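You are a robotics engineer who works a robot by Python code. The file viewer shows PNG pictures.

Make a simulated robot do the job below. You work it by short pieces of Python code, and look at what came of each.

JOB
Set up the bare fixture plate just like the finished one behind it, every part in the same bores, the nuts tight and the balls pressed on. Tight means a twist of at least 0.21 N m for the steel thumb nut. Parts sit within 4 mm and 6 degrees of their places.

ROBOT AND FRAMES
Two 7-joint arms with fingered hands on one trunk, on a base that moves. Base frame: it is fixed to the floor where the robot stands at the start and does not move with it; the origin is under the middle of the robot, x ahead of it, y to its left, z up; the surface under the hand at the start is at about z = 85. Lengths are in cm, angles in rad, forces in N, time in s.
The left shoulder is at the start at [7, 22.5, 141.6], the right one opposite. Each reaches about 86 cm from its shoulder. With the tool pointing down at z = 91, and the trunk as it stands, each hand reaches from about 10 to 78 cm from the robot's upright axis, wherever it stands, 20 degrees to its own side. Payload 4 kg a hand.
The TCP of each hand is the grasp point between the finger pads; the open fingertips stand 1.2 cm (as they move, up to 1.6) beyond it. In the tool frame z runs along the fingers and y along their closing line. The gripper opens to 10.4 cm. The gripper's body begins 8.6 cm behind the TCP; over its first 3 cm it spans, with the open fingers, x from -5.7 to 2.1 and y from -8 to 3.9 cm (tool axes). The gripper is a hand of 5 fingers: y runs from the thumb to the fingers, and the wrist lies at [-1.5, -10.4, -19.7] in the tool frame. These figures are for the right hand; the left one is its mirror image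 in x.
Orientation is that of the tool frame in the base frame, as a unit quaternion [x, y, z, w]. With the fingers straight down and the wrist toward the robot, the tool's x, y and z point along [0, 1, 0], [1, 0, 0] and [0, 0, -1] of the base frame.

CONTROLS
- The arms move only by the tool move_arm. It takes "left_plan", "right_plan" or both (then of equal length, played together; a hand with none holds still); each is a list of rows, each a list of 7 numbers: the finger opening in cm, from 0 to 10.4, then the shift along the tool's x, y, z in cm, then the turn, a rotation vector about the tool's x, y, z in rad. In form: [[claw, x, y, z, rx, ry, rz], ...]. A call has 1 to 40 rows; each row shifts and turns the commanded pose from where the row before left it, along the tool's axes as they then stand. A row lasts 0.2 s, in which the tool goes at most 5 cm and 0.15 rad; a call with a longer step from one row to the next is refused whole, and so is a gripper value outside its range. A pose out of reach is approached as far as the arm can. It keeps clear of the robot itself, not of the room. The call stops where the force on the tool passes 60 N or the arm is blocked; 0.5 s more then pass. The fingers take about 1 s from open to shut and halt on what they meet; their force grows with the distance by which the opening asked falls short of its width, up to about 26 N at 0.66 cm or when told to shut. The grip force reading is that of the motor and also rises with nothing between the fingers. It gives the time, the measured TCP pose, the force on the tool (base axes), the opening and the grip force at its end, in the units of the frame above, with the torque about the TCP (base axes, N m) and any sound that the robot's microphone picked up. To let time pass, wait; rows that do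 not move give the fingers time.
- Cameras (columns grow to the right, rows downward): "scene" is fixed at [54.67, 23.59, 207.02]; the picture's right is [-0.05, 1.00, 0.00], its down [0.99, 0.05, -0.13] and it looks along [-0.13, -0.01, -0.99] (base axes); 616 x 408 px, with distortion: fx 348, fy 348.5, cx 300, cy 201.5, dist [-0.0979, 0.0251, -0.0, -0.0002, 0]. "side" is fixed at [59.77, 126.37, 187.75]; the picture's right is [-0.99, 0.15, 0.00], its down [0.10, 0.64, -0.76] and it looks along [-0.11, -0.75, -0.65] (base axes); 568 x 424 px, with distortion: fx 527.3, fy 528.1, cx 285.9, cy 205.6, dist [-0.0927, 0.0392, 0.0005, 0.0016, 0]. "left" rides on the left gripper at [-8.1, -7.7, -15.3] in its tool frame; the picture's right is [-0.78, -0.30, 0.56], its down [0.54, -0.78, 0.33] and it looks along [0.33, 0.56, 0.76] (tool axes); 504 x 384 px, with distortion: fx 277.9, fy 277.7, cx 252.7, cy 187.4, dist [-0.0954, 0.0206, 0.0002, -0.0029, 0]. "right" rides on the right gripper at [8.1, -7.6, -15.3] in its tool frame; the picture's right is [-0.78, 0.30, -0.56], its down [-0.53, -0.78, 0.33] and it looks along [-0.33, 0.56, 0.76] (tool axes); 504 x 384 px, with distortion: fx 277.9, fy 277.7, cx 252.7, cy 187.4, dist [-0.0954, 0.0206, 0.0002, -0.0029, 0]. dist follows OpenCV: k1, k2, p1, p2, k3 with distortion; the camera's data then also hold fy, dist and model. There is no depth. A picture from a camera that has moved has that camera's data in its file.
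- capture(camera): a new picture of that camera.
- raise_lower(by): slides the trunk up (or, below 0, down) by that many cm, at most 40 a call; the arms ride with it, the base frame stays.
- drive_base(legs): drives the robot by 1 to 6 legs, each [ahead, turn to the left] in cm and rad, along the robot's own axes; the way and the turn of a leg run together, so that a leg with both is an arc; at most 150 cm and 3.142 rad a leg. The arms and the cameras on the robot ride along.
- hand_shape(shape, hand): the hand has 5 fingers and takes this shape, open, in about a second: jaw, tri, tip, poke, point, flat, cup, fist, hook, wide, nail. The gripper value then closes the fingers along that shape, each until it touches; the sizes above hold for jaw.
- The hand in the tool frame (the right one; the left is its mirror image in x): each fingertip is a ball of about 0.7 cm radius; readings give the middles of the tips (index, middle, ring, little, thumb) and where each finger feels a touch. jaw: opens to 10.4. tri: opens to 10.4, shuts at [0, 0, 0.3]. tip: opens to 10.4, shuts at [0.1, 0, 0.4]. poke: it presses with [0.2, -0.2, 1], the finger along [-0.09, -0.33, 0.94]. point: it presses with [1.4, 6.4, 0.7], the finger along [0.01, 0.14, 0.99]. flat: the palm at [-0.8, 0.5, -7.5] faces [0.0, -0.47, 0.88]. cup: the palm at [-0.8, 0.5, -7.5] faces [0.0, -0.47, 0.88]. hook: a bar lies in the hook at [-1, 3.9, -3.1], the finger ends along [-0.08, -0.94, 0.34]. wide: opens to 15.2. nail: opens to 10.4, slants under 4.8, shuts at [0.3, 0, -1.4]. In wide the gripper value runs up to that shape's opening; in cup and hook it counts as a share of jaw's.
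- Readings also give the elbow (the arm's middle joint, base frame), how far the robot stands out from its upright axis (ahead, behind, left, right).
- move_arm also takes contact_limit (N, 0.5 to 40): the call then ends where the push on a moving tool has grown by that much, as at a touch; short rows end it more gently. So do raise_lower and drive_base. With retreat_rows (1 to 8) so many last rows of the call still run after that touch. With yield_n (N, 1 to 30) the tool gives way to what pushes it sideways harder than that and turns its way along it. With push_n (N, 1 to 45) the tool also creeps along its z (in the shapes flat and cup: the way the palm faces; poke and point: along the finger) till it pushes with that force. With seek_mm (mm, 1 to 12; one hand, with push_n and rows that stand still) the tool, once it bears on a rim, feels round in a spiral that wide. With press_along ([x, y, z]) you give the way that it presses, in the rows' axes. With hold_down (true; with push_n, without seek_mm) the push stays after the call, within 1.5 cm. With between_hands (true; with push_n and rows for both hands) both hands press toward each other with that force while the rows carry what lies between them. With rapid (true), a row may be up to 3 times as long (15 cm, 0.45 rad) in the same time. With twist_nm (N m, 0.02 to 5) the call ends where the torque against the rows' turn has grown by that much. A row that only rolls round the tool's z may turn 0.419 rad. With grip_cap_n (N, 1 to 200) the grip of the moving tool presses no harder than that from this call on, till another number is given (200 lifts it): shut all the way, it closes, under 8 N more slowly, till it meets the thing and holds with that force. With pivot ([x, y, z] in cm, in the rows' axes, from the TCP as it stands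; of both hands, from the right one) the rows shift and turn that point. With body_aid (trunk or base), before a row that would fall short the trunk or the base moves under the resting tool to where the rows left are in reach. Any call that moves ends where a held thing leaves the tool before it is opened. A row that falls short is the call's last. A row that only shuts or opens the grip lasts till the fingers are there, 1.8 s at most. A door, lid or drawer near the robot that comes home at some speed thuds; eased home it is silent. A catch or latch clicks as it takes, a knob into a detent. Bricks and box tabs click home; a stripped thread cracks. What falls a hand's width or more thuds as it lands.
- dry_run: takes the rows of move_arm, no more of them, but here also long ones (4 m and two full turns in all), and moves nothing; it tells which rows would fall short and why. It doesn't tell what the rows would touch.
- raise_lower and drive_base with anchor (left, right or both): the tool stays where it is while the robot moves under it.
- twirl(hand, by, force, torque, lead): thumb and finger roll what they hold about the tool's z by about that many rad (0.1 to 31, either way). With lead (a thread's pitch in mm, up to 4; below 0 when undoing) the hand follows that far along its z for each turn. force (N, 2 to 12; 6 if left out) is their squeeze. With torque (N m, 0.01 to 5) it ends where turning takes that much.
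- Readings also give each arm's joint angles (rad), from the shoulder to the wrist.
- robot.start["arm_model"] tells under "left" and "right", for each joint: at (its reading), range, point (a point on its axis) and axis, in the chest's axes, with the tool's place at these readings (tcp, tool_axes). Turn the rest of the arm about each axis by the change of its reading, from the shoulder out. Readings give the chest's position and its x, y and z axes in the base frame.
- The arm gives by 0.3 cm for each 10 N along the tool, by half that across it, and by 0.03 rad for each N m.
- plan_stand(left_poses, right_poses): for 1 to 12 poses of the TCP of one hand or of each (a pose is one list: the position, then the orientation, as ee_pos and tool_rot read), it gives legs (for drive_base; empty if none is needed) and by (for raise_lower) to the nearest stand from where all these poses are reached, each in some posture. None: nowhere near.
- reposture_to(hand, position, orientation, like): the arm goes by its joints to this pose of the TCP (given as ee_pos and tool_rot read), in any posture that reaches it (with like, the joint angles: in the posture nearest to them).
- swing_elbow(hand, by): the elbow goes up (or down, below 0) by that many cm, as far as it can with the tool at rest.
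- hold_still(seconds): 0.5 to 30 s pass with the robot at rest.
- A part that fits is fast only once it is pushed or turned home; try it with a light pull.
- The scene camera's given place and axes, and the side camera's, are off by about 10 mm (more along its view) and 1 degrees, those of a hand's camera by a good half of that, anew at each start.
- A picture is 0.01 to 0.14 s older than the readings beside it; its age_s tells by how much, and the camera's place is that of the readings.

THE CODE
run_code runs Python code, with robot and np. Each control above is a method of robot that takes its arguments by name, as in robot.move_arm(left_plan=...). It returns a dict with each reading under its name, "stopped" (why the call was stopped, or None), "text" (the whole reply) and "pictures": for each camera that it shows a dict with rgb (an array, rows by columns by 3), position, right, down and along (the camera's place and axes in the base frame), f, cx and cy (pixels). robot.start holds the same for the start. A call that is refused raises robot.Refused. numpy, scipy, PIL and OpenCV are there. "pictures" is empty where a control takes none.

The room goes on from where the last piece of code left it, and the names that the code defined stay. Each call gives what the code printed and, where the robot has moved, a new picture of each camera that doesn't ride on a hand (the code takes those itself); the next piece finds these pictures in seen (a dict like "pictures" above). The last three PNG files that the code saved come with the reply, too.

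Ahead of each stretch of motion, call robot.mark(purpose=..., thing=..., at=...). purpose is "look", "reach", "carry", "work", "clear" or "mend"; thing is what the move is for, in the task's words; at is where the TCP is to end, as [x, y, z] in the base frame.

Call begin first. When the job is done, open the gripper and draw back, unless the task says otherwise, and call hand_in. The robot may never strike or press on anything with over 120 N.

Request:
begin()

```text
The code runs in /workdir/runs/start0.
clock: 0.0
left_ee_pos: [51.67, 25.08, 117.9]
left_tool_rot: [0.706, 0.708, 0.0, -0.001]
left_ft_force: [0.0, 0.1, -0.3]
left_moment: [0.0, -0.04, -0.03]
left_opening: 10.37
left_gripper_force: 0.2
left_shape: jaw
left_fingertips: [[-0.7, 5.79, 0.29], [1.09, 5.89, 0.37], [2.9, 6.0, -0.04], [4.34, 5.71, -1.89], [0.07, -5.92, 0.17]]
left_joint angles: [0.564, 0.759, -0.419, 2.122, 0.639, -1.649, 0.661]
left_elbow: [21.7, 45.13, 121.91]
right_ee_pos: [48.9, -18.33, 119.06]
right_tool_rot: [0.707, 0.707, 0.0, 0.0]
right_ft_force: [0.6, -0.5, -1.0]
right_moment: [-0.02, -0.02, -0.01]
right_opening: 10.34
right_gripper_force: 0.1
right_shape: jaw
right_fingertips: [[0.61, 5.75, 0.29], [-1.07, 5.93, 0.43], [-2.8, 5.89, 0.01], [-4.24, 5.74, -1.84], [0.02, -5.85, 0.24]]
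right_joint angles: [0.478, 0.288, -0.272, 2.234, 0.248, -1.979, 0.426]
right_elbow: [23.61, -31.38, 114.29]
trunk travel left (down, up): [-91.1, 2.9]
robot x, y, heading: [-0.08, -0.17, -0.0]
stands out: [59.4, 27.0, 52.6, 38.0]
chest position: [-0.06, -0.08, 141.66]
chest axes: [[1.0, 0.0, -0.0002], [0.0, 1.0, -0.0001], [0.0002, 0.0001, 1.0]]
at 0 s; pictures: scene, side
```

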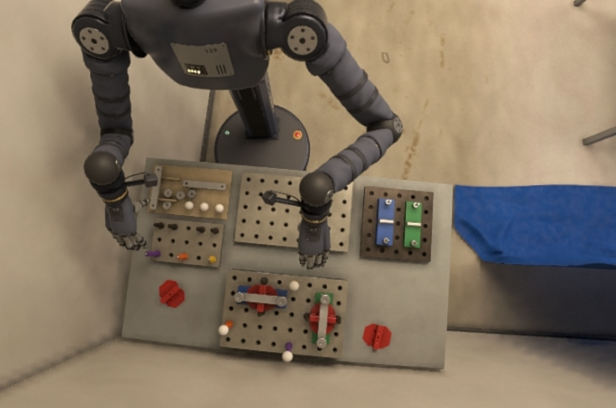

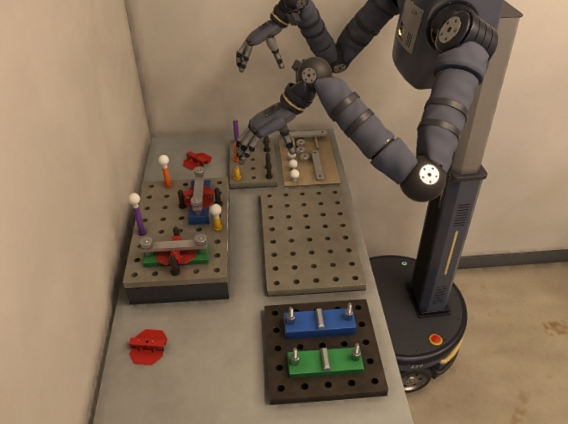

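```python
import cv2, json
from PIL import Image
print(robot.start.keys())
for k,v in robot.start['pictures'].items():
    print(k,{a:b for a,b in v.items() if a!='rgb'})
def save(name,img,scale=1,crop=None):
    if crop: img=img[crop[1]:crop[3],crop[0]:crop[2]]
    img=cv2.resize(img,None,fx=scale,fy=scale,interpolation=cv2.INTER_CUBIC)
    Image.fromarray(img).save(name)
P=robot.start['pictures']
save('a.png',P['scene']['rgb'],4,(110,140,460,380))
save('b.png',P['side']['rgb'],4,(100,110,410,420))
print(robot.start['arm_model'])
```

```text
dict_keys(['stopped', 'text', 'clock', 'left_ee_pos', 'left_tool_rot', 'left_ft_force', 'left_moment', 'left_opening', 'left_gripper_force', 'left_shape', 'left_fingertips', 'left_joint angles', 'left_elbow', 'right_ee_pos', 'right_tool_rot', 'right_ft_force', 'right_moment', 'right_opening', 'right_gripper_force', 'right_shape', 'right_fingertips', 'right_joint angles', 'right_elbow', 'trunk travel left (down, up)', 'robot x, y, heading', 'stands out', 'chest position', 'chest axes', 'pictures', 'arm_model'])
scene {'position': array([ 54.67,  23.59, 207.02]), 'right': array([-0.0528,  0.9986,  0.    ]), 'down': array([ 0.9901,  0.0523, -0.1306]), 'along': array([-0.1304, -0.0069, -0.9914]), 'f': 348.0, 'cx': 300.0, 'cy': 201.5, 'fy': 348.5, 'dist': array([-0.0979,  0.0251, -0.    , -0.0002,  0.    ]), 'model': 'radial', 'age_s': 0.113}
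right {'position': array([ 41.24, -10.19, 134.35]), 'right': array([ 0.2979, -0.7755,  0.5566]), 'down': array([-0.7761, -0.5363, -0.3318]), 'along': array([ 0.5558, -0.3331, -0.7616]), 'f': 277.9, 'cx': 252.7, 'cy': 187.4, 'fy': 277.7, 'dist': array([-0.0954,  0.0206,  0.0002, -0.0029,  0.    ]), 'model': 'radial', 'age_s': 0.093}
left {'position': array([ 44.11,  16.89, 133.34]), 'right': array([-0.2948, -0.7782, -0.5546]), 'down': array([-0.778 ,  0.5324, -0.3335]), 'along': array([ 0.5547,  0.3332, -0.7624]), 'f': 277.9, 'cx': 252.7, 'cy': 187.4, 'fy': 277.7, 'dist': array([-0.0954,  0.0206,  0.0002, -0.0029,  0.    ]), 'model': 'radial', 'age_s': 0.08}
side {'position': array([ 59.77, 126.37, 187.75]), 'right': array([-0.9887,  0.1497,  0.    ]), 'down': array([ 0.0974,  0.6431, -0.7595]), 'along': array([-0.1137, -0.751 , -0.6505]), 'f': 527.3, 'cx': 285.9, 'cy': 205.6, 'fy': 528.1, 'dist': array([-0.0927,  0.0392,  0.0005,  0.0016,  0.    ]), 'model': 'radial', 'age_s': 0.08}
{'left': {'at': [0.56392, 0.75939, -0.41888, 2.12267, 0.63809, -1.64951, 0.662], 'range': [[-1.15192, 2.96706], [-0.40143, 2.56563], [-2.56563, 2.56563], [0.03491, 2.51327], [-2.86234, 2.86234], [-2.00713, 2.00713], [-3.00197, 3.00197]], 'point': [[6.98, 15.49, 0.01], [6.98, 22.49, 0.01], [10.82, 29.31, -6.06], [21.62, 44.62, -19.71], [29.01, 39.41, -15.18], [41.27, 26.51, -3.88], [44.58, 26.51, -8.28]], 'axis': [[0.0, -1.0, -0.0001], [0.845, 0.0, 0.5347], [-0.3878, -0.6885, 0.6129], [-0.0074, -0.6626, -0.749], [-0.5815, 0.6121, -0.5358], [-0.4905, -0.7893, -0.3694], [-0.6013, -0.0003, 0.799]], 'slides': [False, False, False, False, False, False, False], 'tcp': [51.71, 25.01, -23.61], 'tool_axes': [[-0.0009, 1.0, -0.0003], [1.0, 0.0009, -0.0006], [-0.0006, -0.0003, -1.0]]}, 'right': {'at': [0.47909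, 0.2885, -0.27297, 2.23385, 0.24819, -1.97885, 0.42551], 'range': [[-1.15192, 2.96706], [-0.40143, 2.56563], [-2.56563, 2.56563], [0.03491, 2.51327], [-2.86234, 2.86234], [-2.00713, 2.00713], [-3.00197, 3.00197]], 'point': [[6.98, -15.51, 0.01], [6.98, -22.51, 0.01], [11.35, -25.32, -8.42], [23.34, -31.38, -27.32], [29.39, -27.75, -20.06], [38.44, -19.77, -2.78], [41.75, -19.77, -7.17]], 'axis': [[0.0, -1.0, -0.0001], [-0.8874, 0.0, -0.4611], [0.442, -0.2845, -0.8507], [0.113, -0.9232, 0.3674], [0.4292, 0.3788, 0.8199], [0.3296, -0.9109, 0.2483], [0.6015, -0.0001, -0.7989]], 'slides': [False, False, False, False, False, False, False], 'tcp': [48.88, -18.27, -22.5], 'tool_axes': [[0.0002, 1.0, 0.0], [1.0, -0.0002, -0.0004], [-0.0004, 0.0, -1.0]]}}
at 0 s; pictures: a.png, b.png
```

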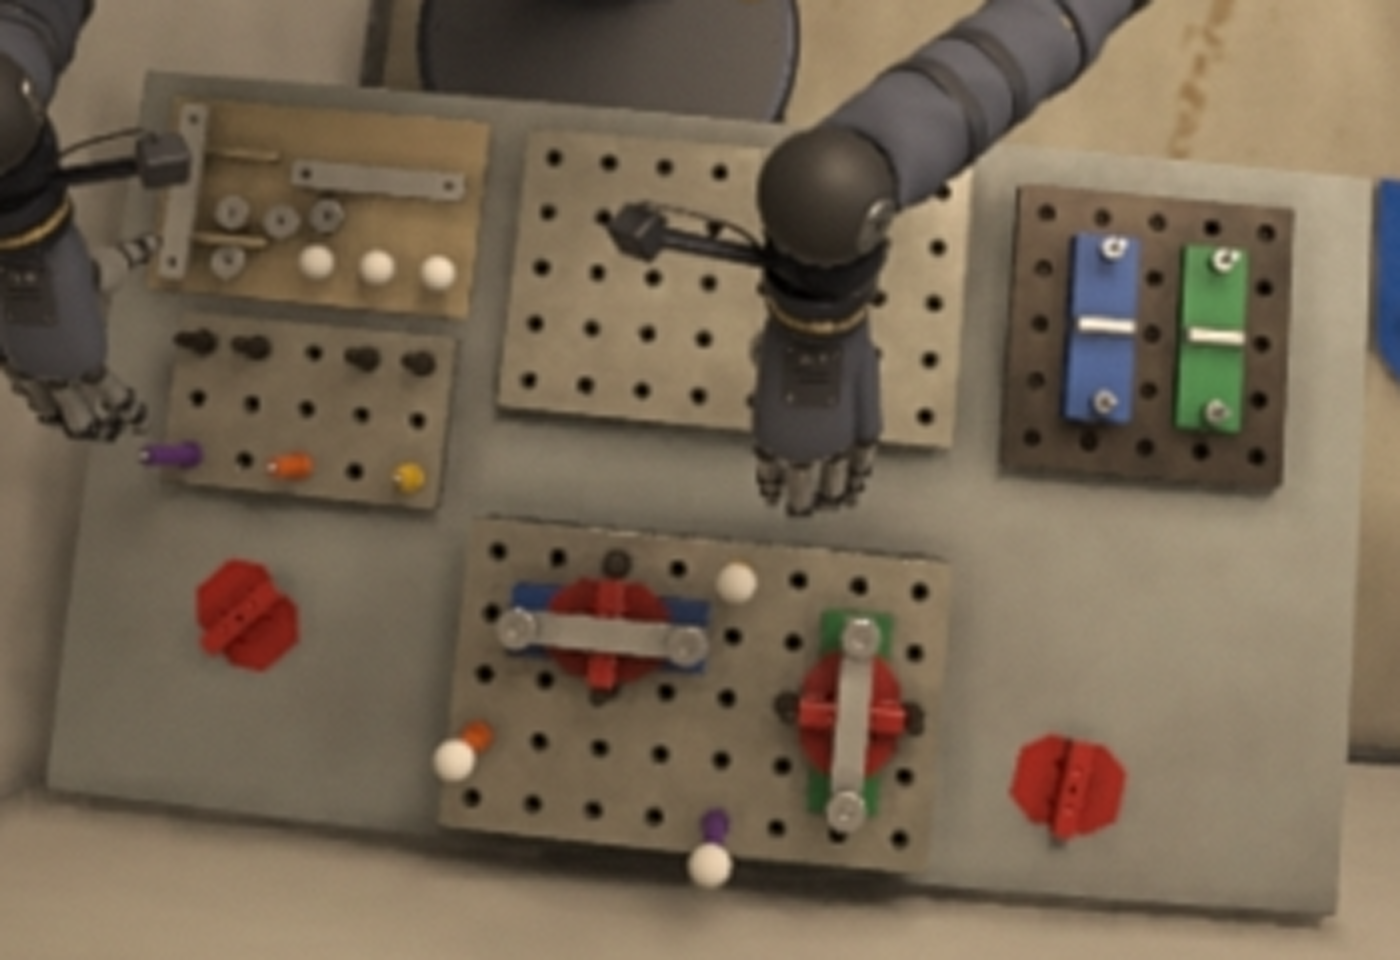

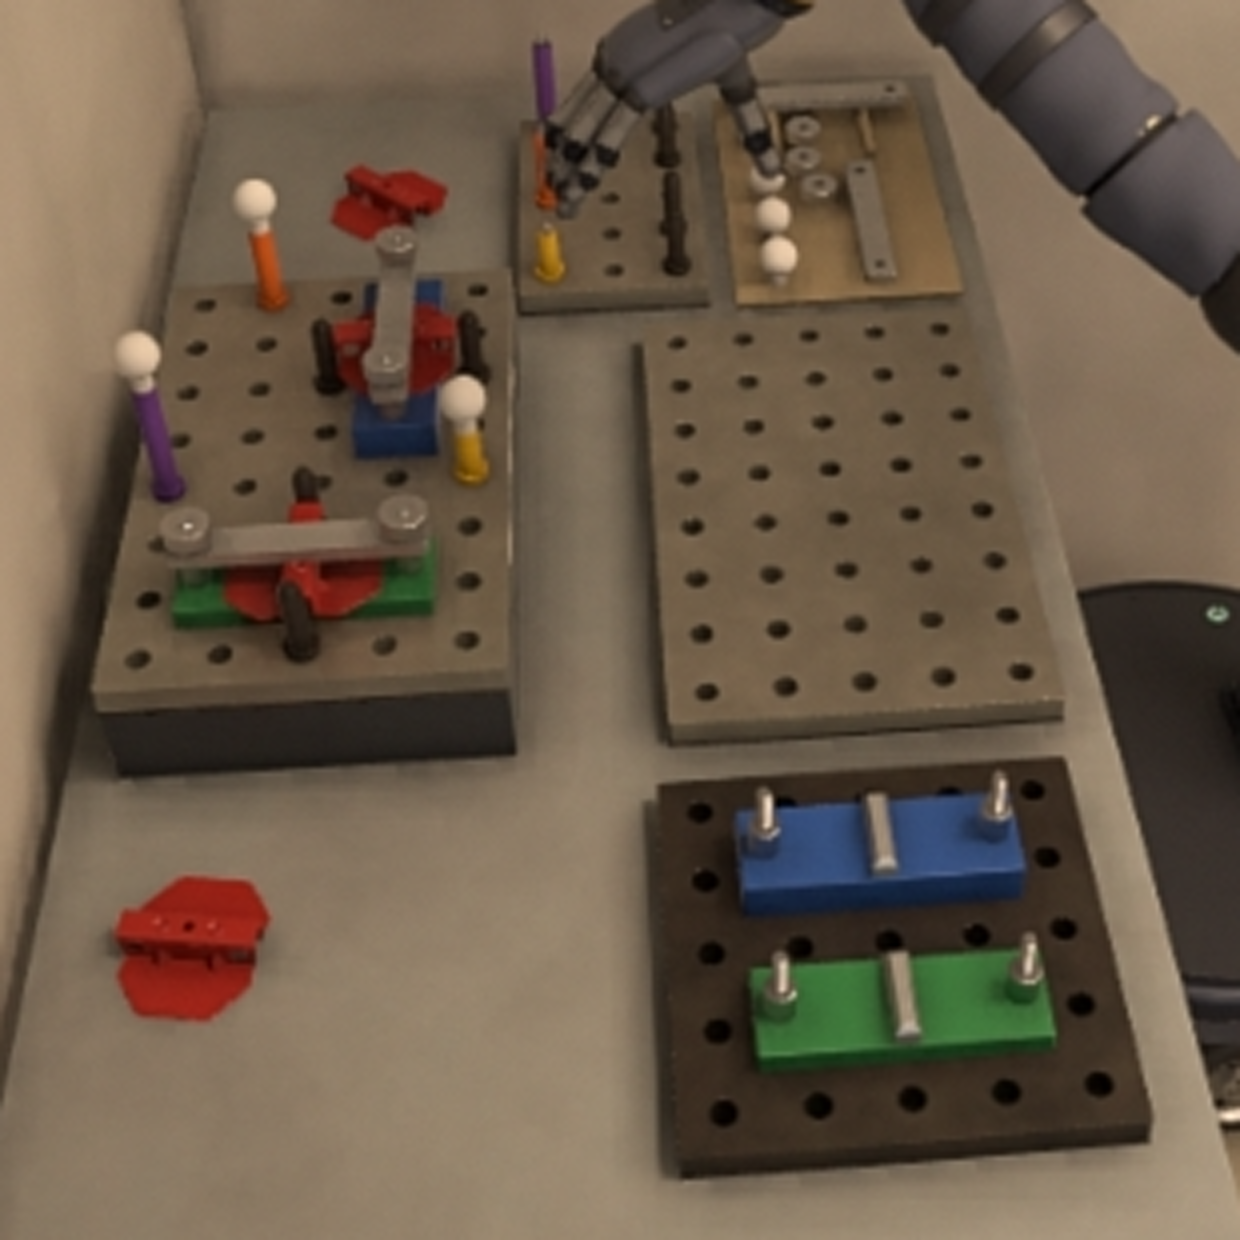

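```python
save('a.png',P['left']['rgb'],3)
save('b.png',P['right']['rgb'],3)
save('c.png',P['side']['rgb'],7,(220,110,360,200))
```

```text
at 0 s; pictures: a.png, b.png, c.png
```

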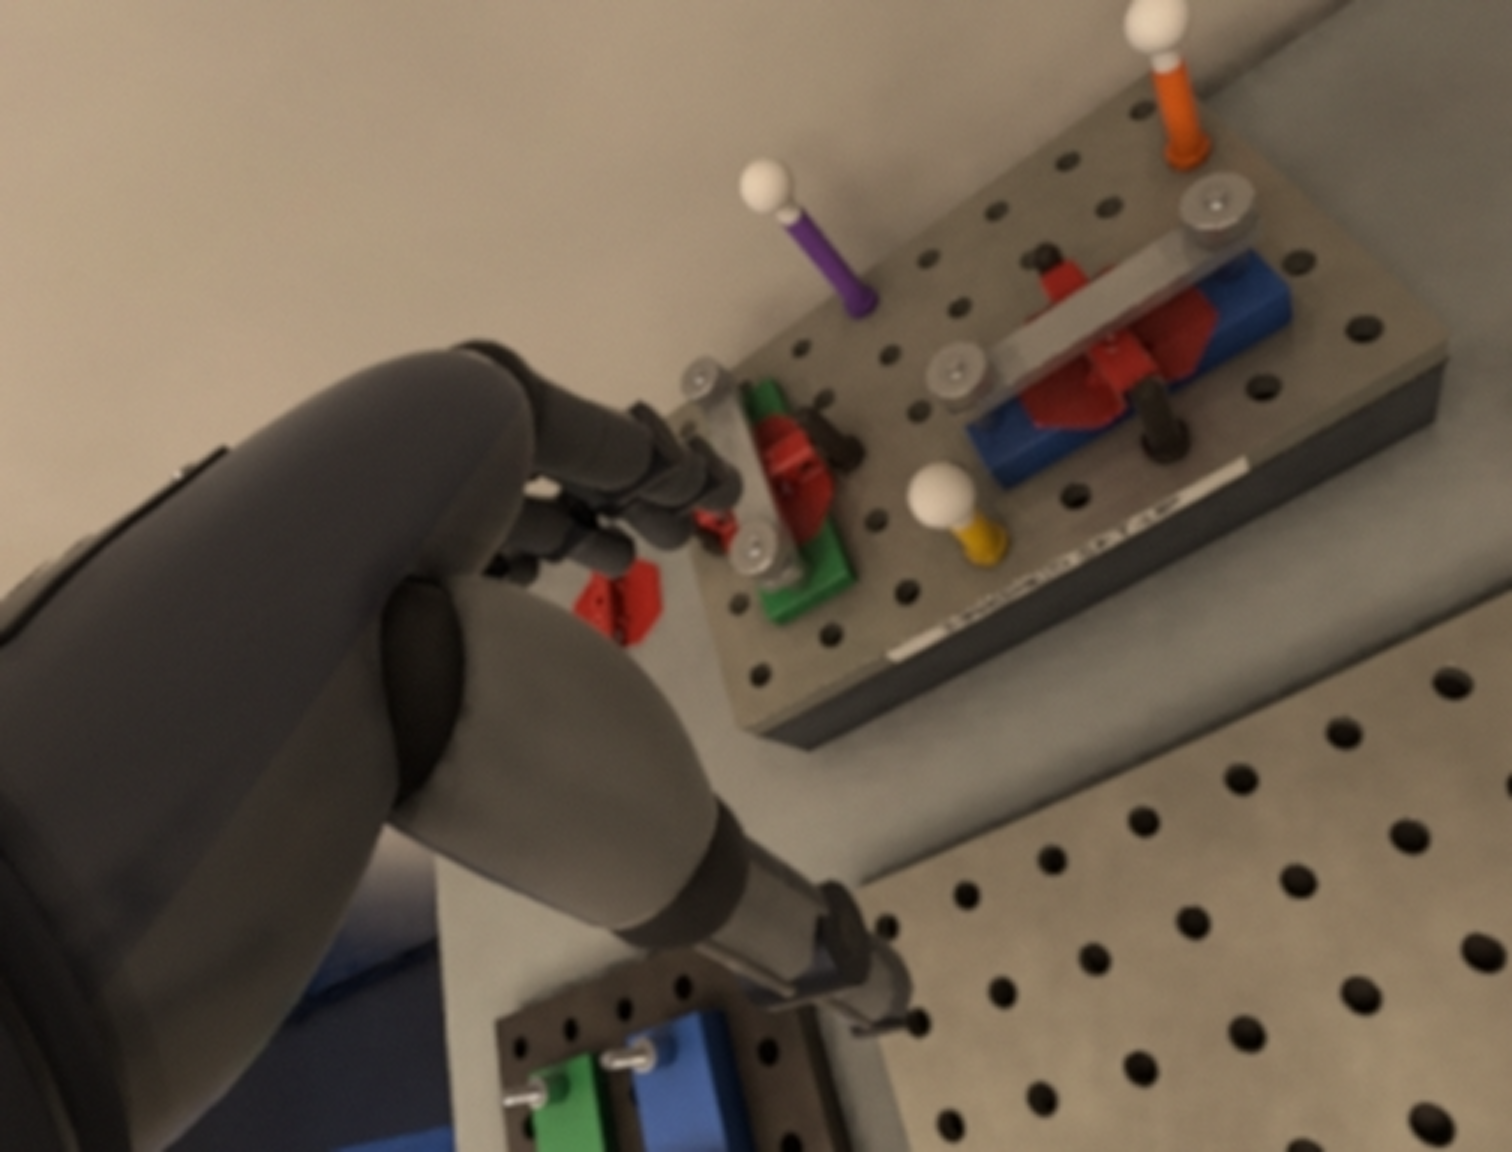

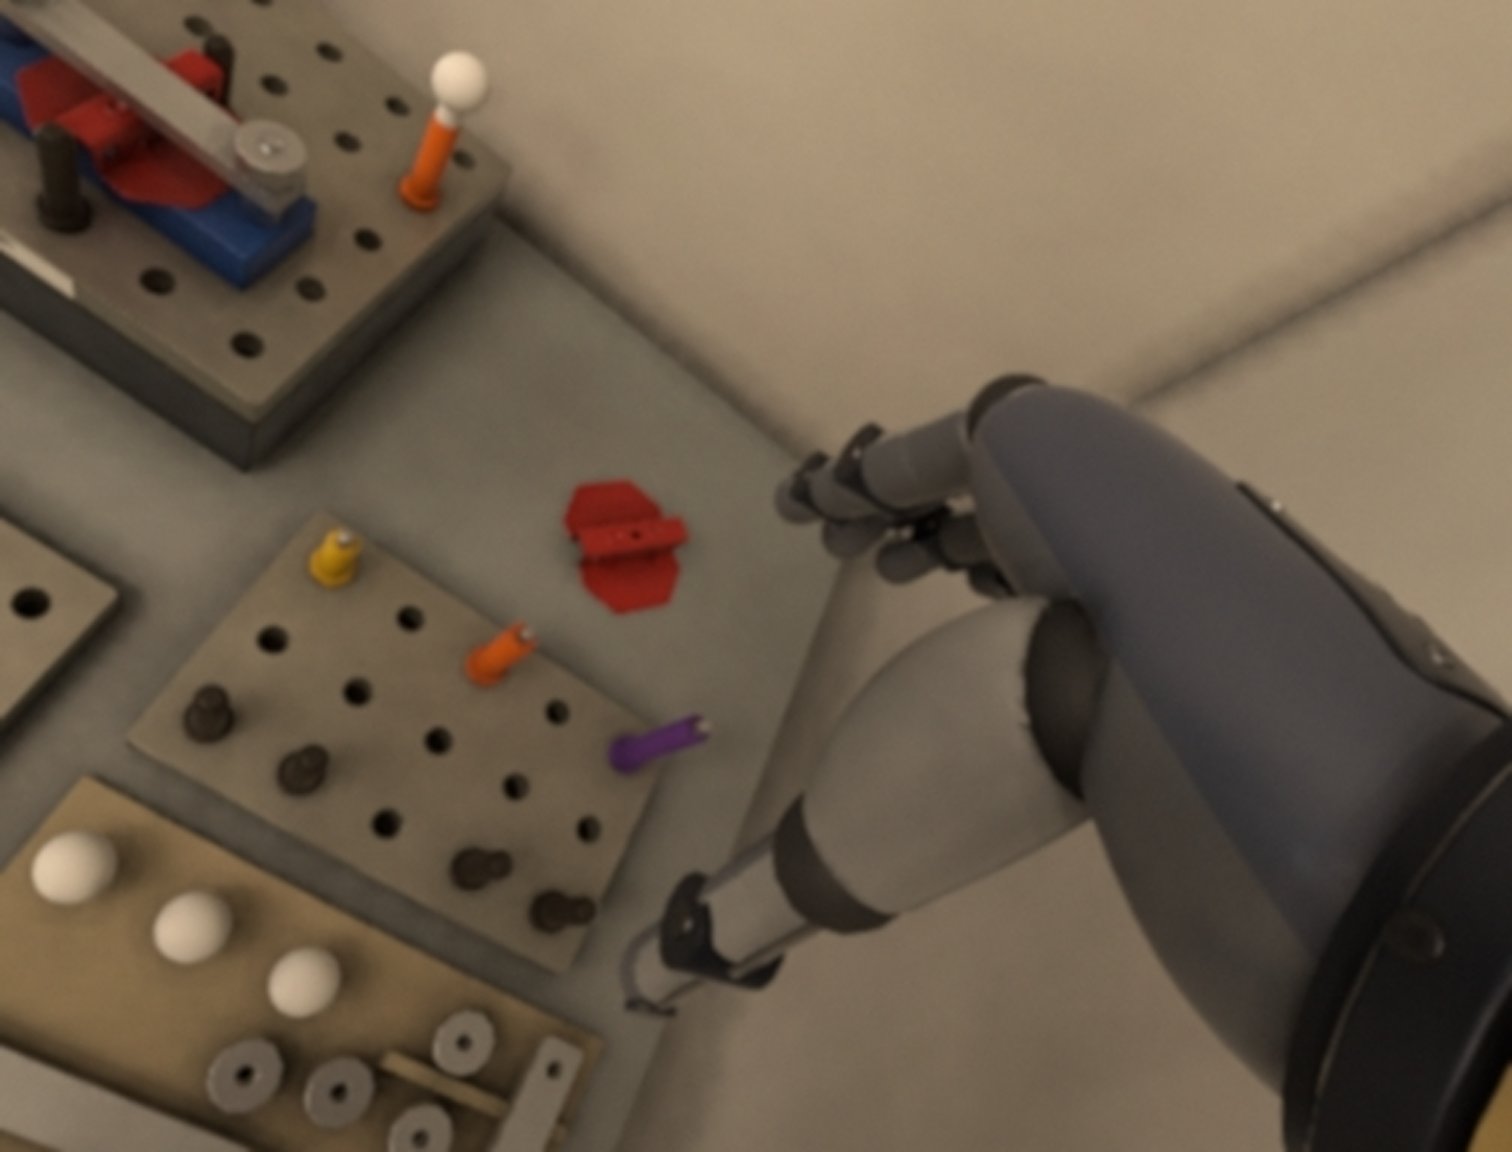

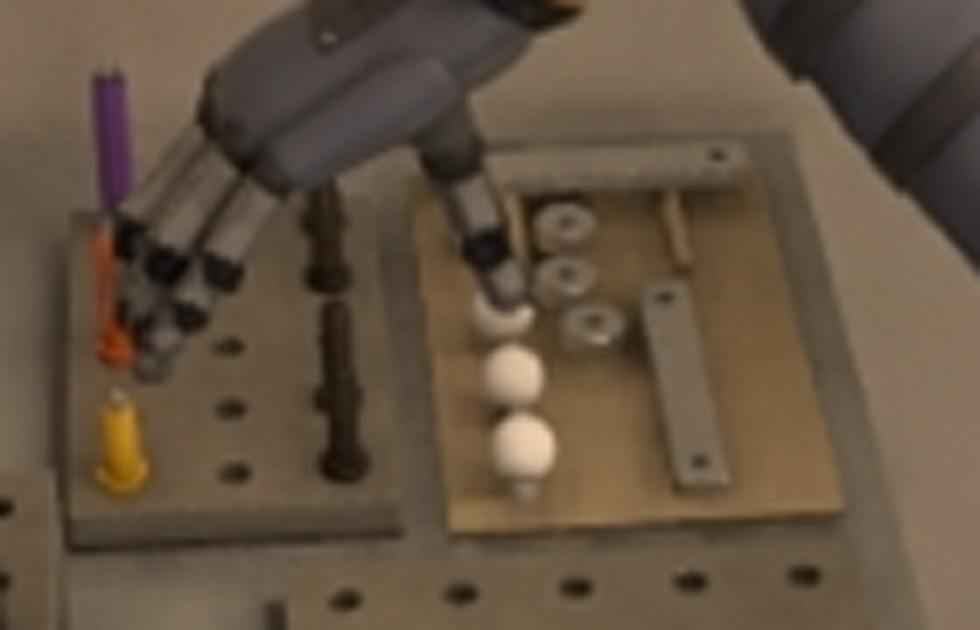

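```python
def cap(cam,n=4):
    ims=[];
    for i in range(n):
        r=robot.capture(camera=cam)
        p=r['pictures'][cam]
        ims.append(p['rgb'].astype(np.float32))
    q=dict(p); q['rgb']=np.clip(np.mean(ims,0)+.5,0,255).astype(np.uint8); q['r']={k:v for k,v in r.items() if k not in('pictures',)}
    return q
S0={c:cap(c,8) for c in ['scene','side','left','right']}
print(S0['left']['r'])
def sharp(img,a=1.0,s=1.2):
    f=img.astype(np.float32); g=cv2.GaussianBlur(f,(0,0),s)
    return np.clip(f+a*(f-g),0,255).astype(np.uint8)
def show(name,img,scale=4,crop=None,pts=None,grid=True,gam=0.8,a=0.8):
    if crop is None: crop=(0,0,img.shape[1],img.shape[0])
    x0,y0,x1,y1=crop
    x0=max(0,int(x0));y0=max(0,int(y0));x1=min(img.shape[1],int(x1));y1=min(img.shape[0],int(y1))
    im=sharp(img,a)[y0:y1,x0:x1]
    im=(255*(im/255.)**gam).astype(np.uint8)
    im=cv2.resize(im,None,fx=scale,fy=scale,interpolation=cv2.INTER_CUBIC)
    im=np.ascontiguousarray(im)
    if grid:
        st=10 if scale>=5 else 20
        for x in range((x0//st+1)*st,x1,st):
            X=int((x-x0+.5)*scale); cv2.line(im,(X,0),(X,8),(255,255,0),1); cv2.putText(im,str(x),(X-12,20),0,0.38,(255,255,0),1)
        for y in range((y0//st+1)*st,y1,st):
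            Y=int((y-y0+.5)*scale); cv2.line(im,(0,Y),(8,Y),(255,255,0),1); cv2.putText(im,str(y),(10,Y+4),0,0.38,(255,255,0),1)
    if pts is not None:
        for p in pts:
            X=int(round((p[0]-x0+.5)*scale-.5));Y=int(round((p[1]-y0+.5)*scale-.5))
            if abs(X)<1e5 and abs(Y)<1e5: cv2.drawMarker(im,(X,Y),(0,255,255),cv2.MARKER_CROSS,7,1)
    Image.fromarray(im).save(name)
show('a.png',S0['scene']['rgb'],9,(210,260,360,370))
show('b.png',S0['side']['rgb'],8,(115,140,245,310))
show('c.png',S0['left']['rgb'],6,(220,0,490,240))
```

```text
{'stopped': None, 'text': 'taken', 'taken': ''}
at 0 s; pictures: a.png, b.png, c.png
```

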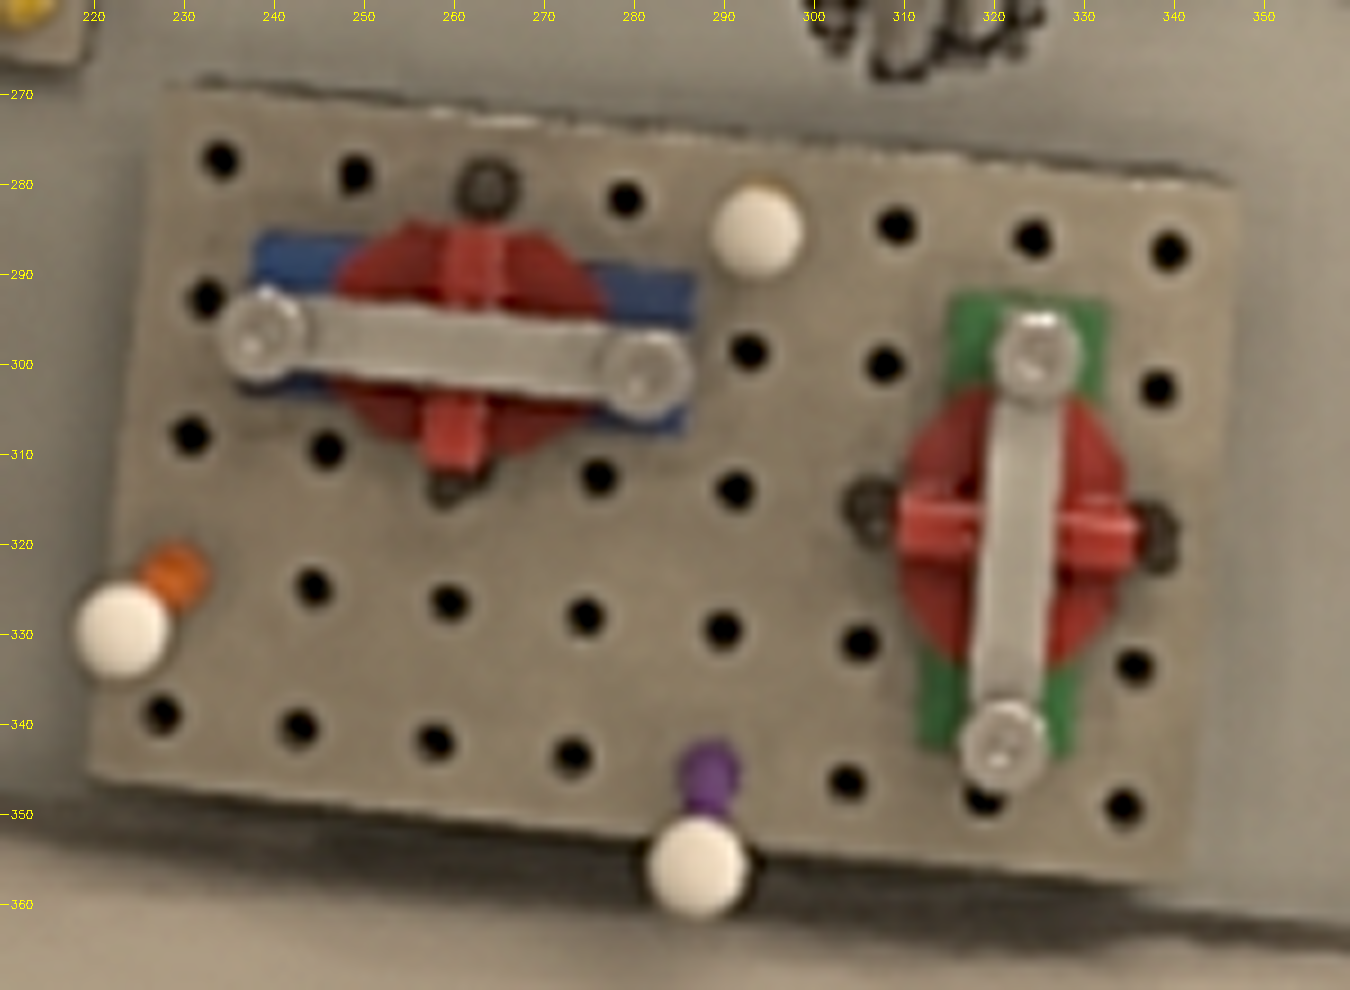

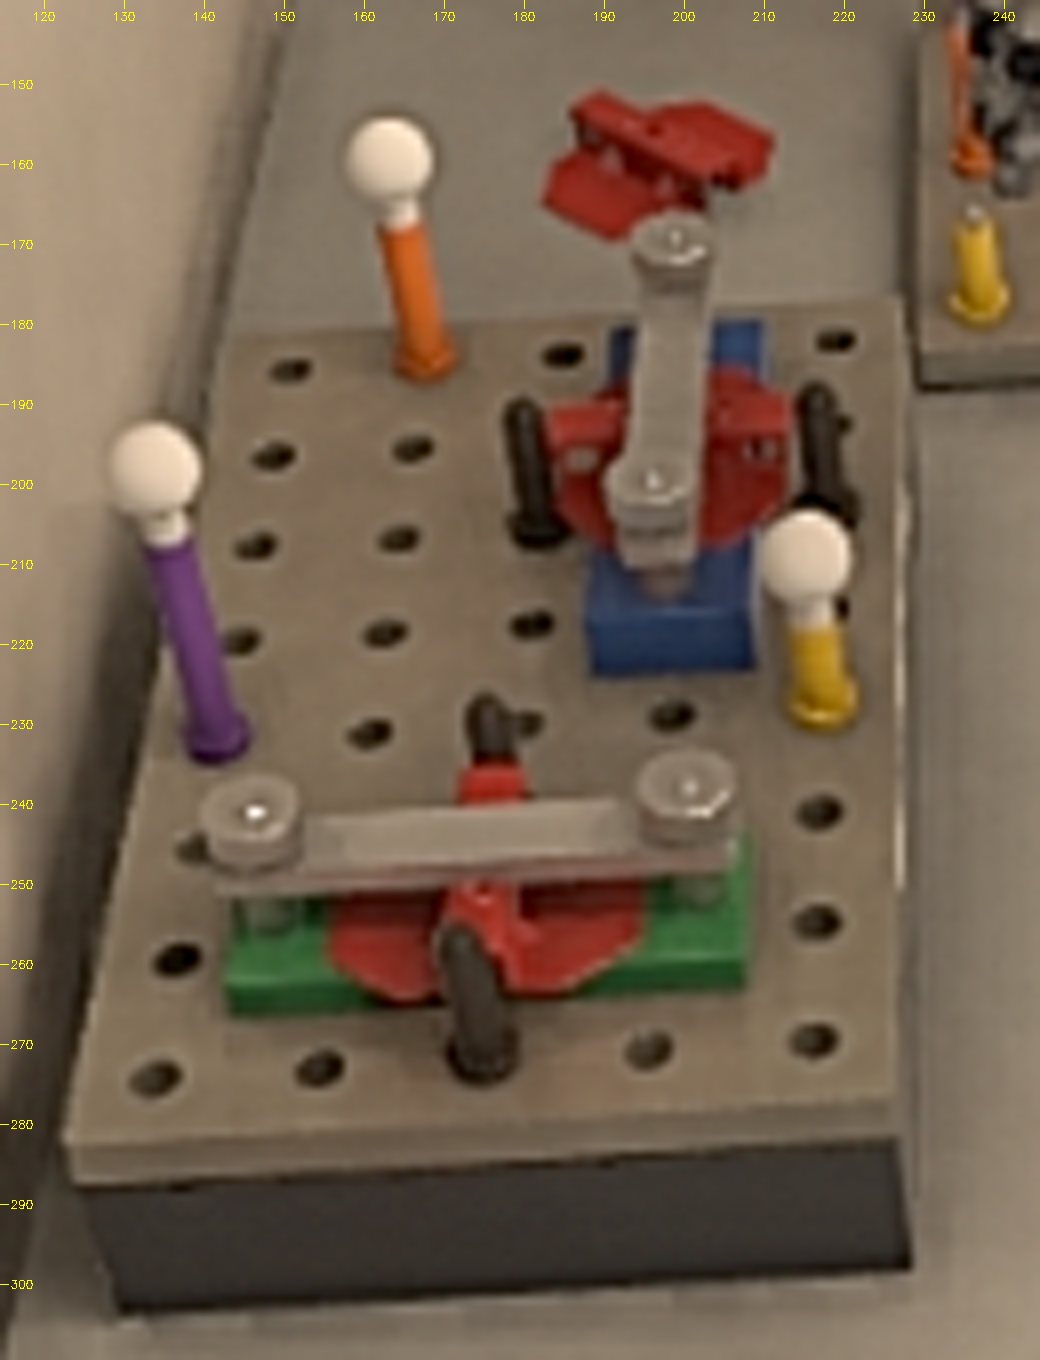

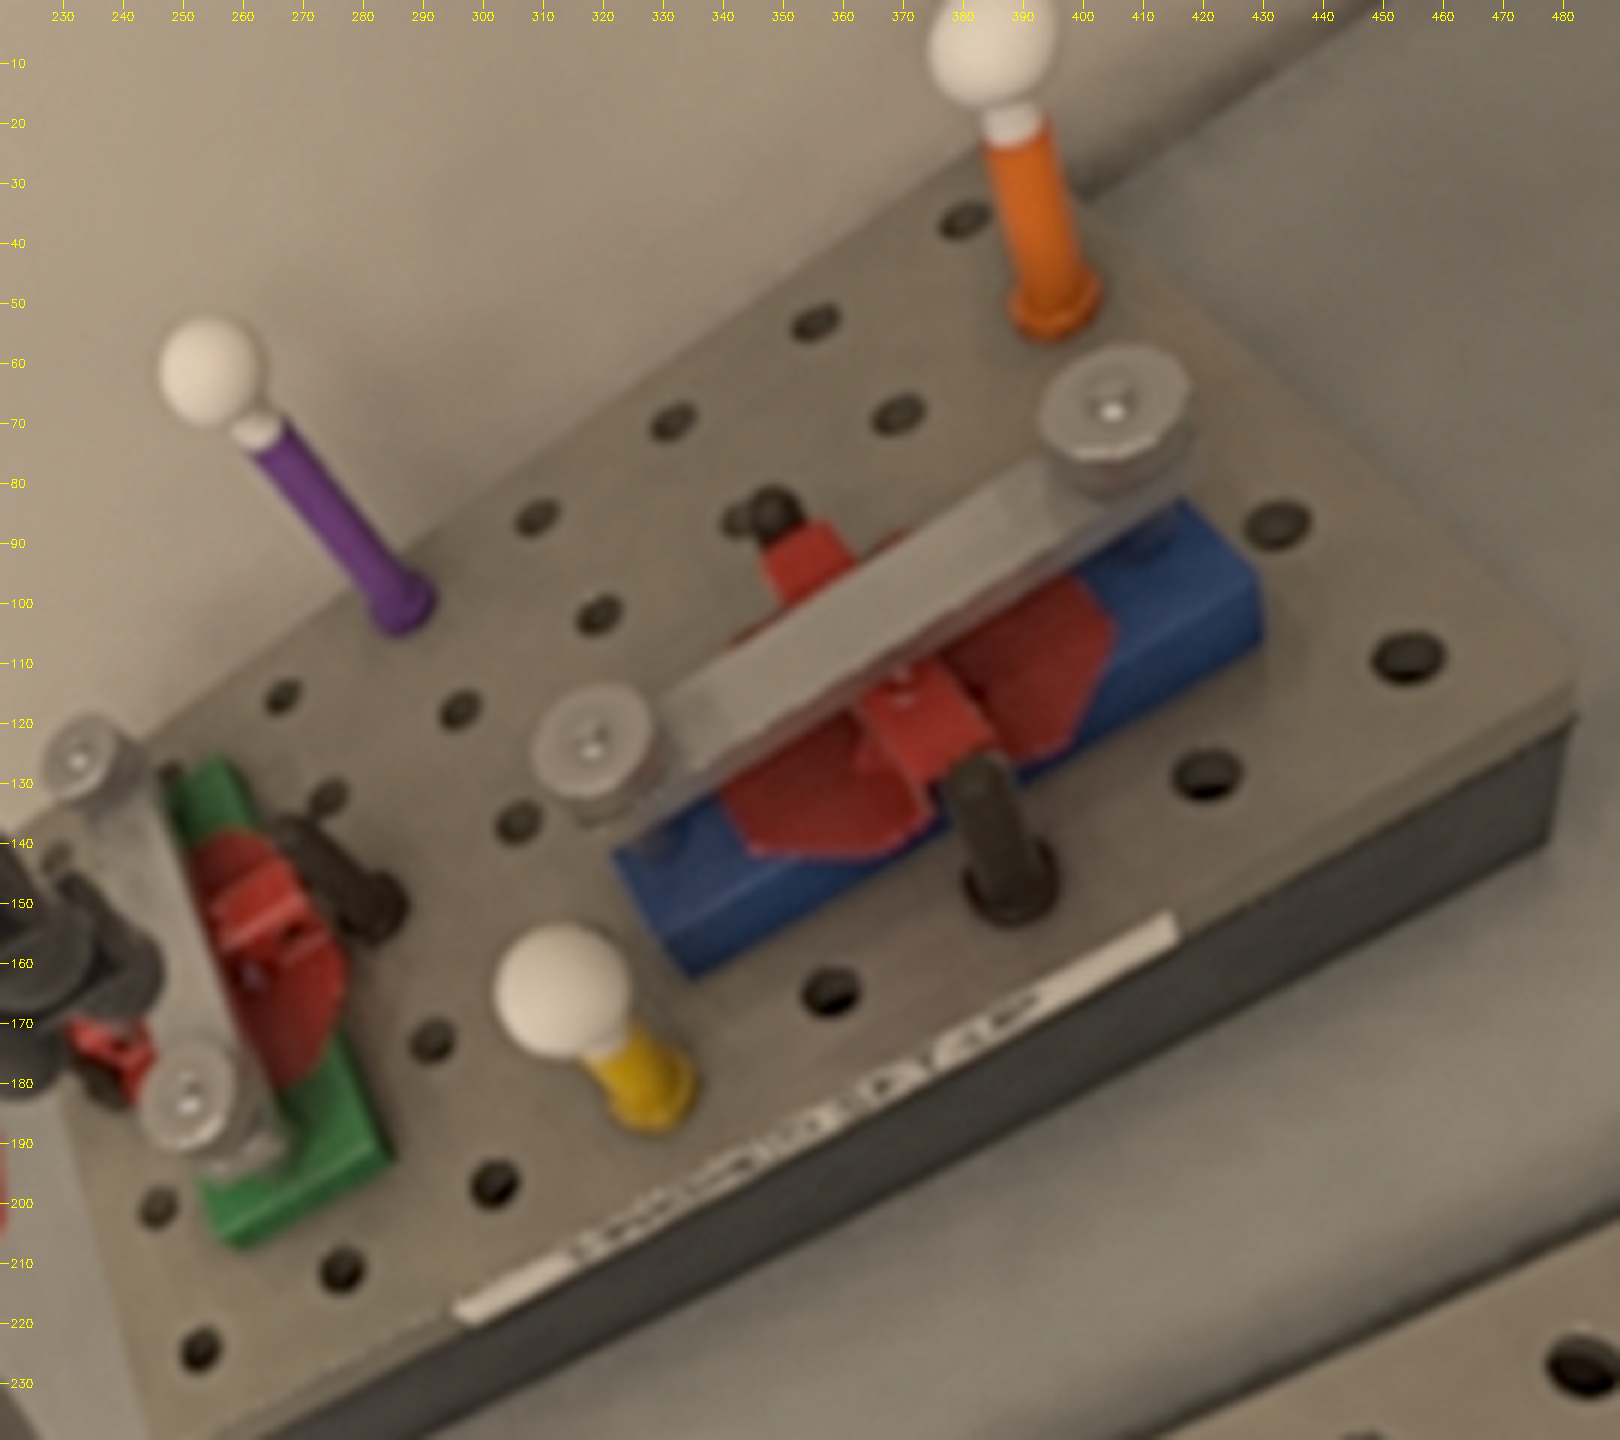

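```python
from scipy.spatial.transform import Rotation as Rot
from scipy.optimize import least_squares
from scipy import ndimage as ndi
def camRt(p,corr=None):
    R=np.stack([p['right'],p['down'],p['along']],1).astype(float)
    U,_,V=np.linalg.svd(R); R=U@V
    t=np.array(p['position'],float)
    if corr is not None:
        t=t+R@corr[:3]; R=R@Rot.from_rotvec(corr[3:6]).as_matrix()
    return R,t
def proj_(p,X,corr=None):
    R,t=camRt(p,corr); X=np.atleast_2d(X); c=(X-t)@R
    x=c[:,0]/c[:,2];y=c[:,1]/c[:,2]; k1,k2,p1,p2,k3=p['dist']; r2=x*x+y*y
    d=1+k1*r2+k2*r2*r2+k3*r2**3
    xd=x*d+2*p1*x*y+p2*(r2+2*x*x); yd=y*d+p1*(r2+2*y*y)+2*p2*x*y
    return np.stack([p['f']*xd+p['cx'],p['fy']*yd+p['cy']],1)
def ray_(p,uv,corr=None):
    R,t=camRt(p,corr); K=np.array([[p['f'],0,p['cx']],[0,p['fy'],p['cy']],[0,0,1.]])
    n=cv2.undistortPointsIter(np.array(uv,float).reshape(-1,1,2),K,np.array(p['dist'],float),None,None,(3,50,1e-9)).reshape(-1,2)
    d=np.c_[n,np.ones(len(n))]@R.T
    return t,d/np.linalg.norm(d,axis=1)[:,None]
def blobs(img,sig=(1.2,5),thr=0.35):
    g=img.astype(np.float32).max(2)
    bg=cv2.morphologyEx(g,cv2.MORPH_CLOSE,cv2.getStructuringElement(cv2.MORPH_ELLIPSE,(sig[1],sig[1])))
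    d=(bg-g)/np.maximum(bg,1)
    lab,n=ndi.label(d>thr*0.6)
    out=[]
    for i,s in enumerate(ndi.find_objects(lab)):
        m=lab[s]==i+1
        if d[s][m].max()<thr or m.sum()<4: continue
        w=np.where(m,np.minimum(d[s],0.75*d[s][m].max())-thr*0.55,0)
        yy,xx=np.mgrid[s]
        cx=(w*xx).sum()/w.sum();cy=(w*yy).sum()/w.sum()
        C=np.cov(np.stack([xx[m],yy[m]]))+np.eye(2)/12
        ev=np.linalg.eigvalsh(C); fill=m.sum()/(4*np.pi*np.sqrt(ev[0]*ev[1]))
        if fill>0.88 and ev[1]/ev[0]<6: out.append((cx,cy,m.sum()))
    return np.array(out)
def tri_(obs):
    A=np.zeros((3,3));b=np.zeros(3)
    for t,d in obs:
        d=d.reshape(3);M=np.eye(3)-np.outer(d,d);A+=M;b+=M@t
    X=np.linalg.solve(A,b)
    return X,[np.linalg.norm(np.cross(X-t,d.reshape(3))) for t,d in obs]
BL={c:blobs(S0[c]['rgb'],(1,k)) for c,k in [('scene',9),('side',11),('left',21),('right',21)]}
show('a.png',S0['scene']['rgb'],4,(110,140,460,380),BL['scene'])
show('b.png',S0['side']['rgb'],4,(100,110,410,420),BL['side'])
show('c.png',S0['left']['rgb'],3,None,BL['left'])
sc,sd=S0['scene'],S0['side']
for a,b in [((248.3,179.5),(334.7,192.3)),((241.8,234.8),(269.3,195.5)),((341,244),(276.5,283)),((234,277.3),(219,182)),((334.3,349.2),(134,274.3)),((339.5,287.3),(216,269.7)),((371.5,192.8),(358,307.7)),((424,254),(280.7,388.3)),((214.3,245),(253.5,177.5))]:
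    print(tri_([ray_(sc,a),ray_(sd,b)]))
```

```text
(array([28.91495069,  4.19959977, 85.22204217]), [np.float64(2.788333315915401), np.float64(2.788333315915398)])
(array([48.87587608,  3.44856568, 86.15977155]), [np.float64(2.603531748182555), np.float64(2.603531748182545)])
(array([50.81342125, 37.93270966, 85.68669689]), [np.float64(1.9910385862562676), np.float64(1.991038586256287)])
(array([63.21400733,  2.95322344, 92.88379452]), [np.float64(2.279147857731174), np.float64(2.2791478577311857)])
(array([84.90700954, 36.21540676, 92.93250493]), [np.float64(1.4700937793155748), np.float64(1.4700937793155804)])
(array([65.23294356, 37.14874665, 92.31444881]), [np.float64(1.6515441527852548), np.float64(1.651544152785259)])
(array([32.1234466 , 48.36232082, 84.90160069]), [np.float64(2.005035227201416), np.float64(2.005035227201416)])
(array([53.4439245 , 67.29370772, 85.37548625]), [np.float64(1.4565223007289174), np.float64(1.4565223007289134)])
(array([52.82825538, -5.77205543, 86.56728972]), [np.float64(2.7124994084164684), np.float64(2.712499408416499)])
at 0 s; pictures: a.png, b.png, c.png
```

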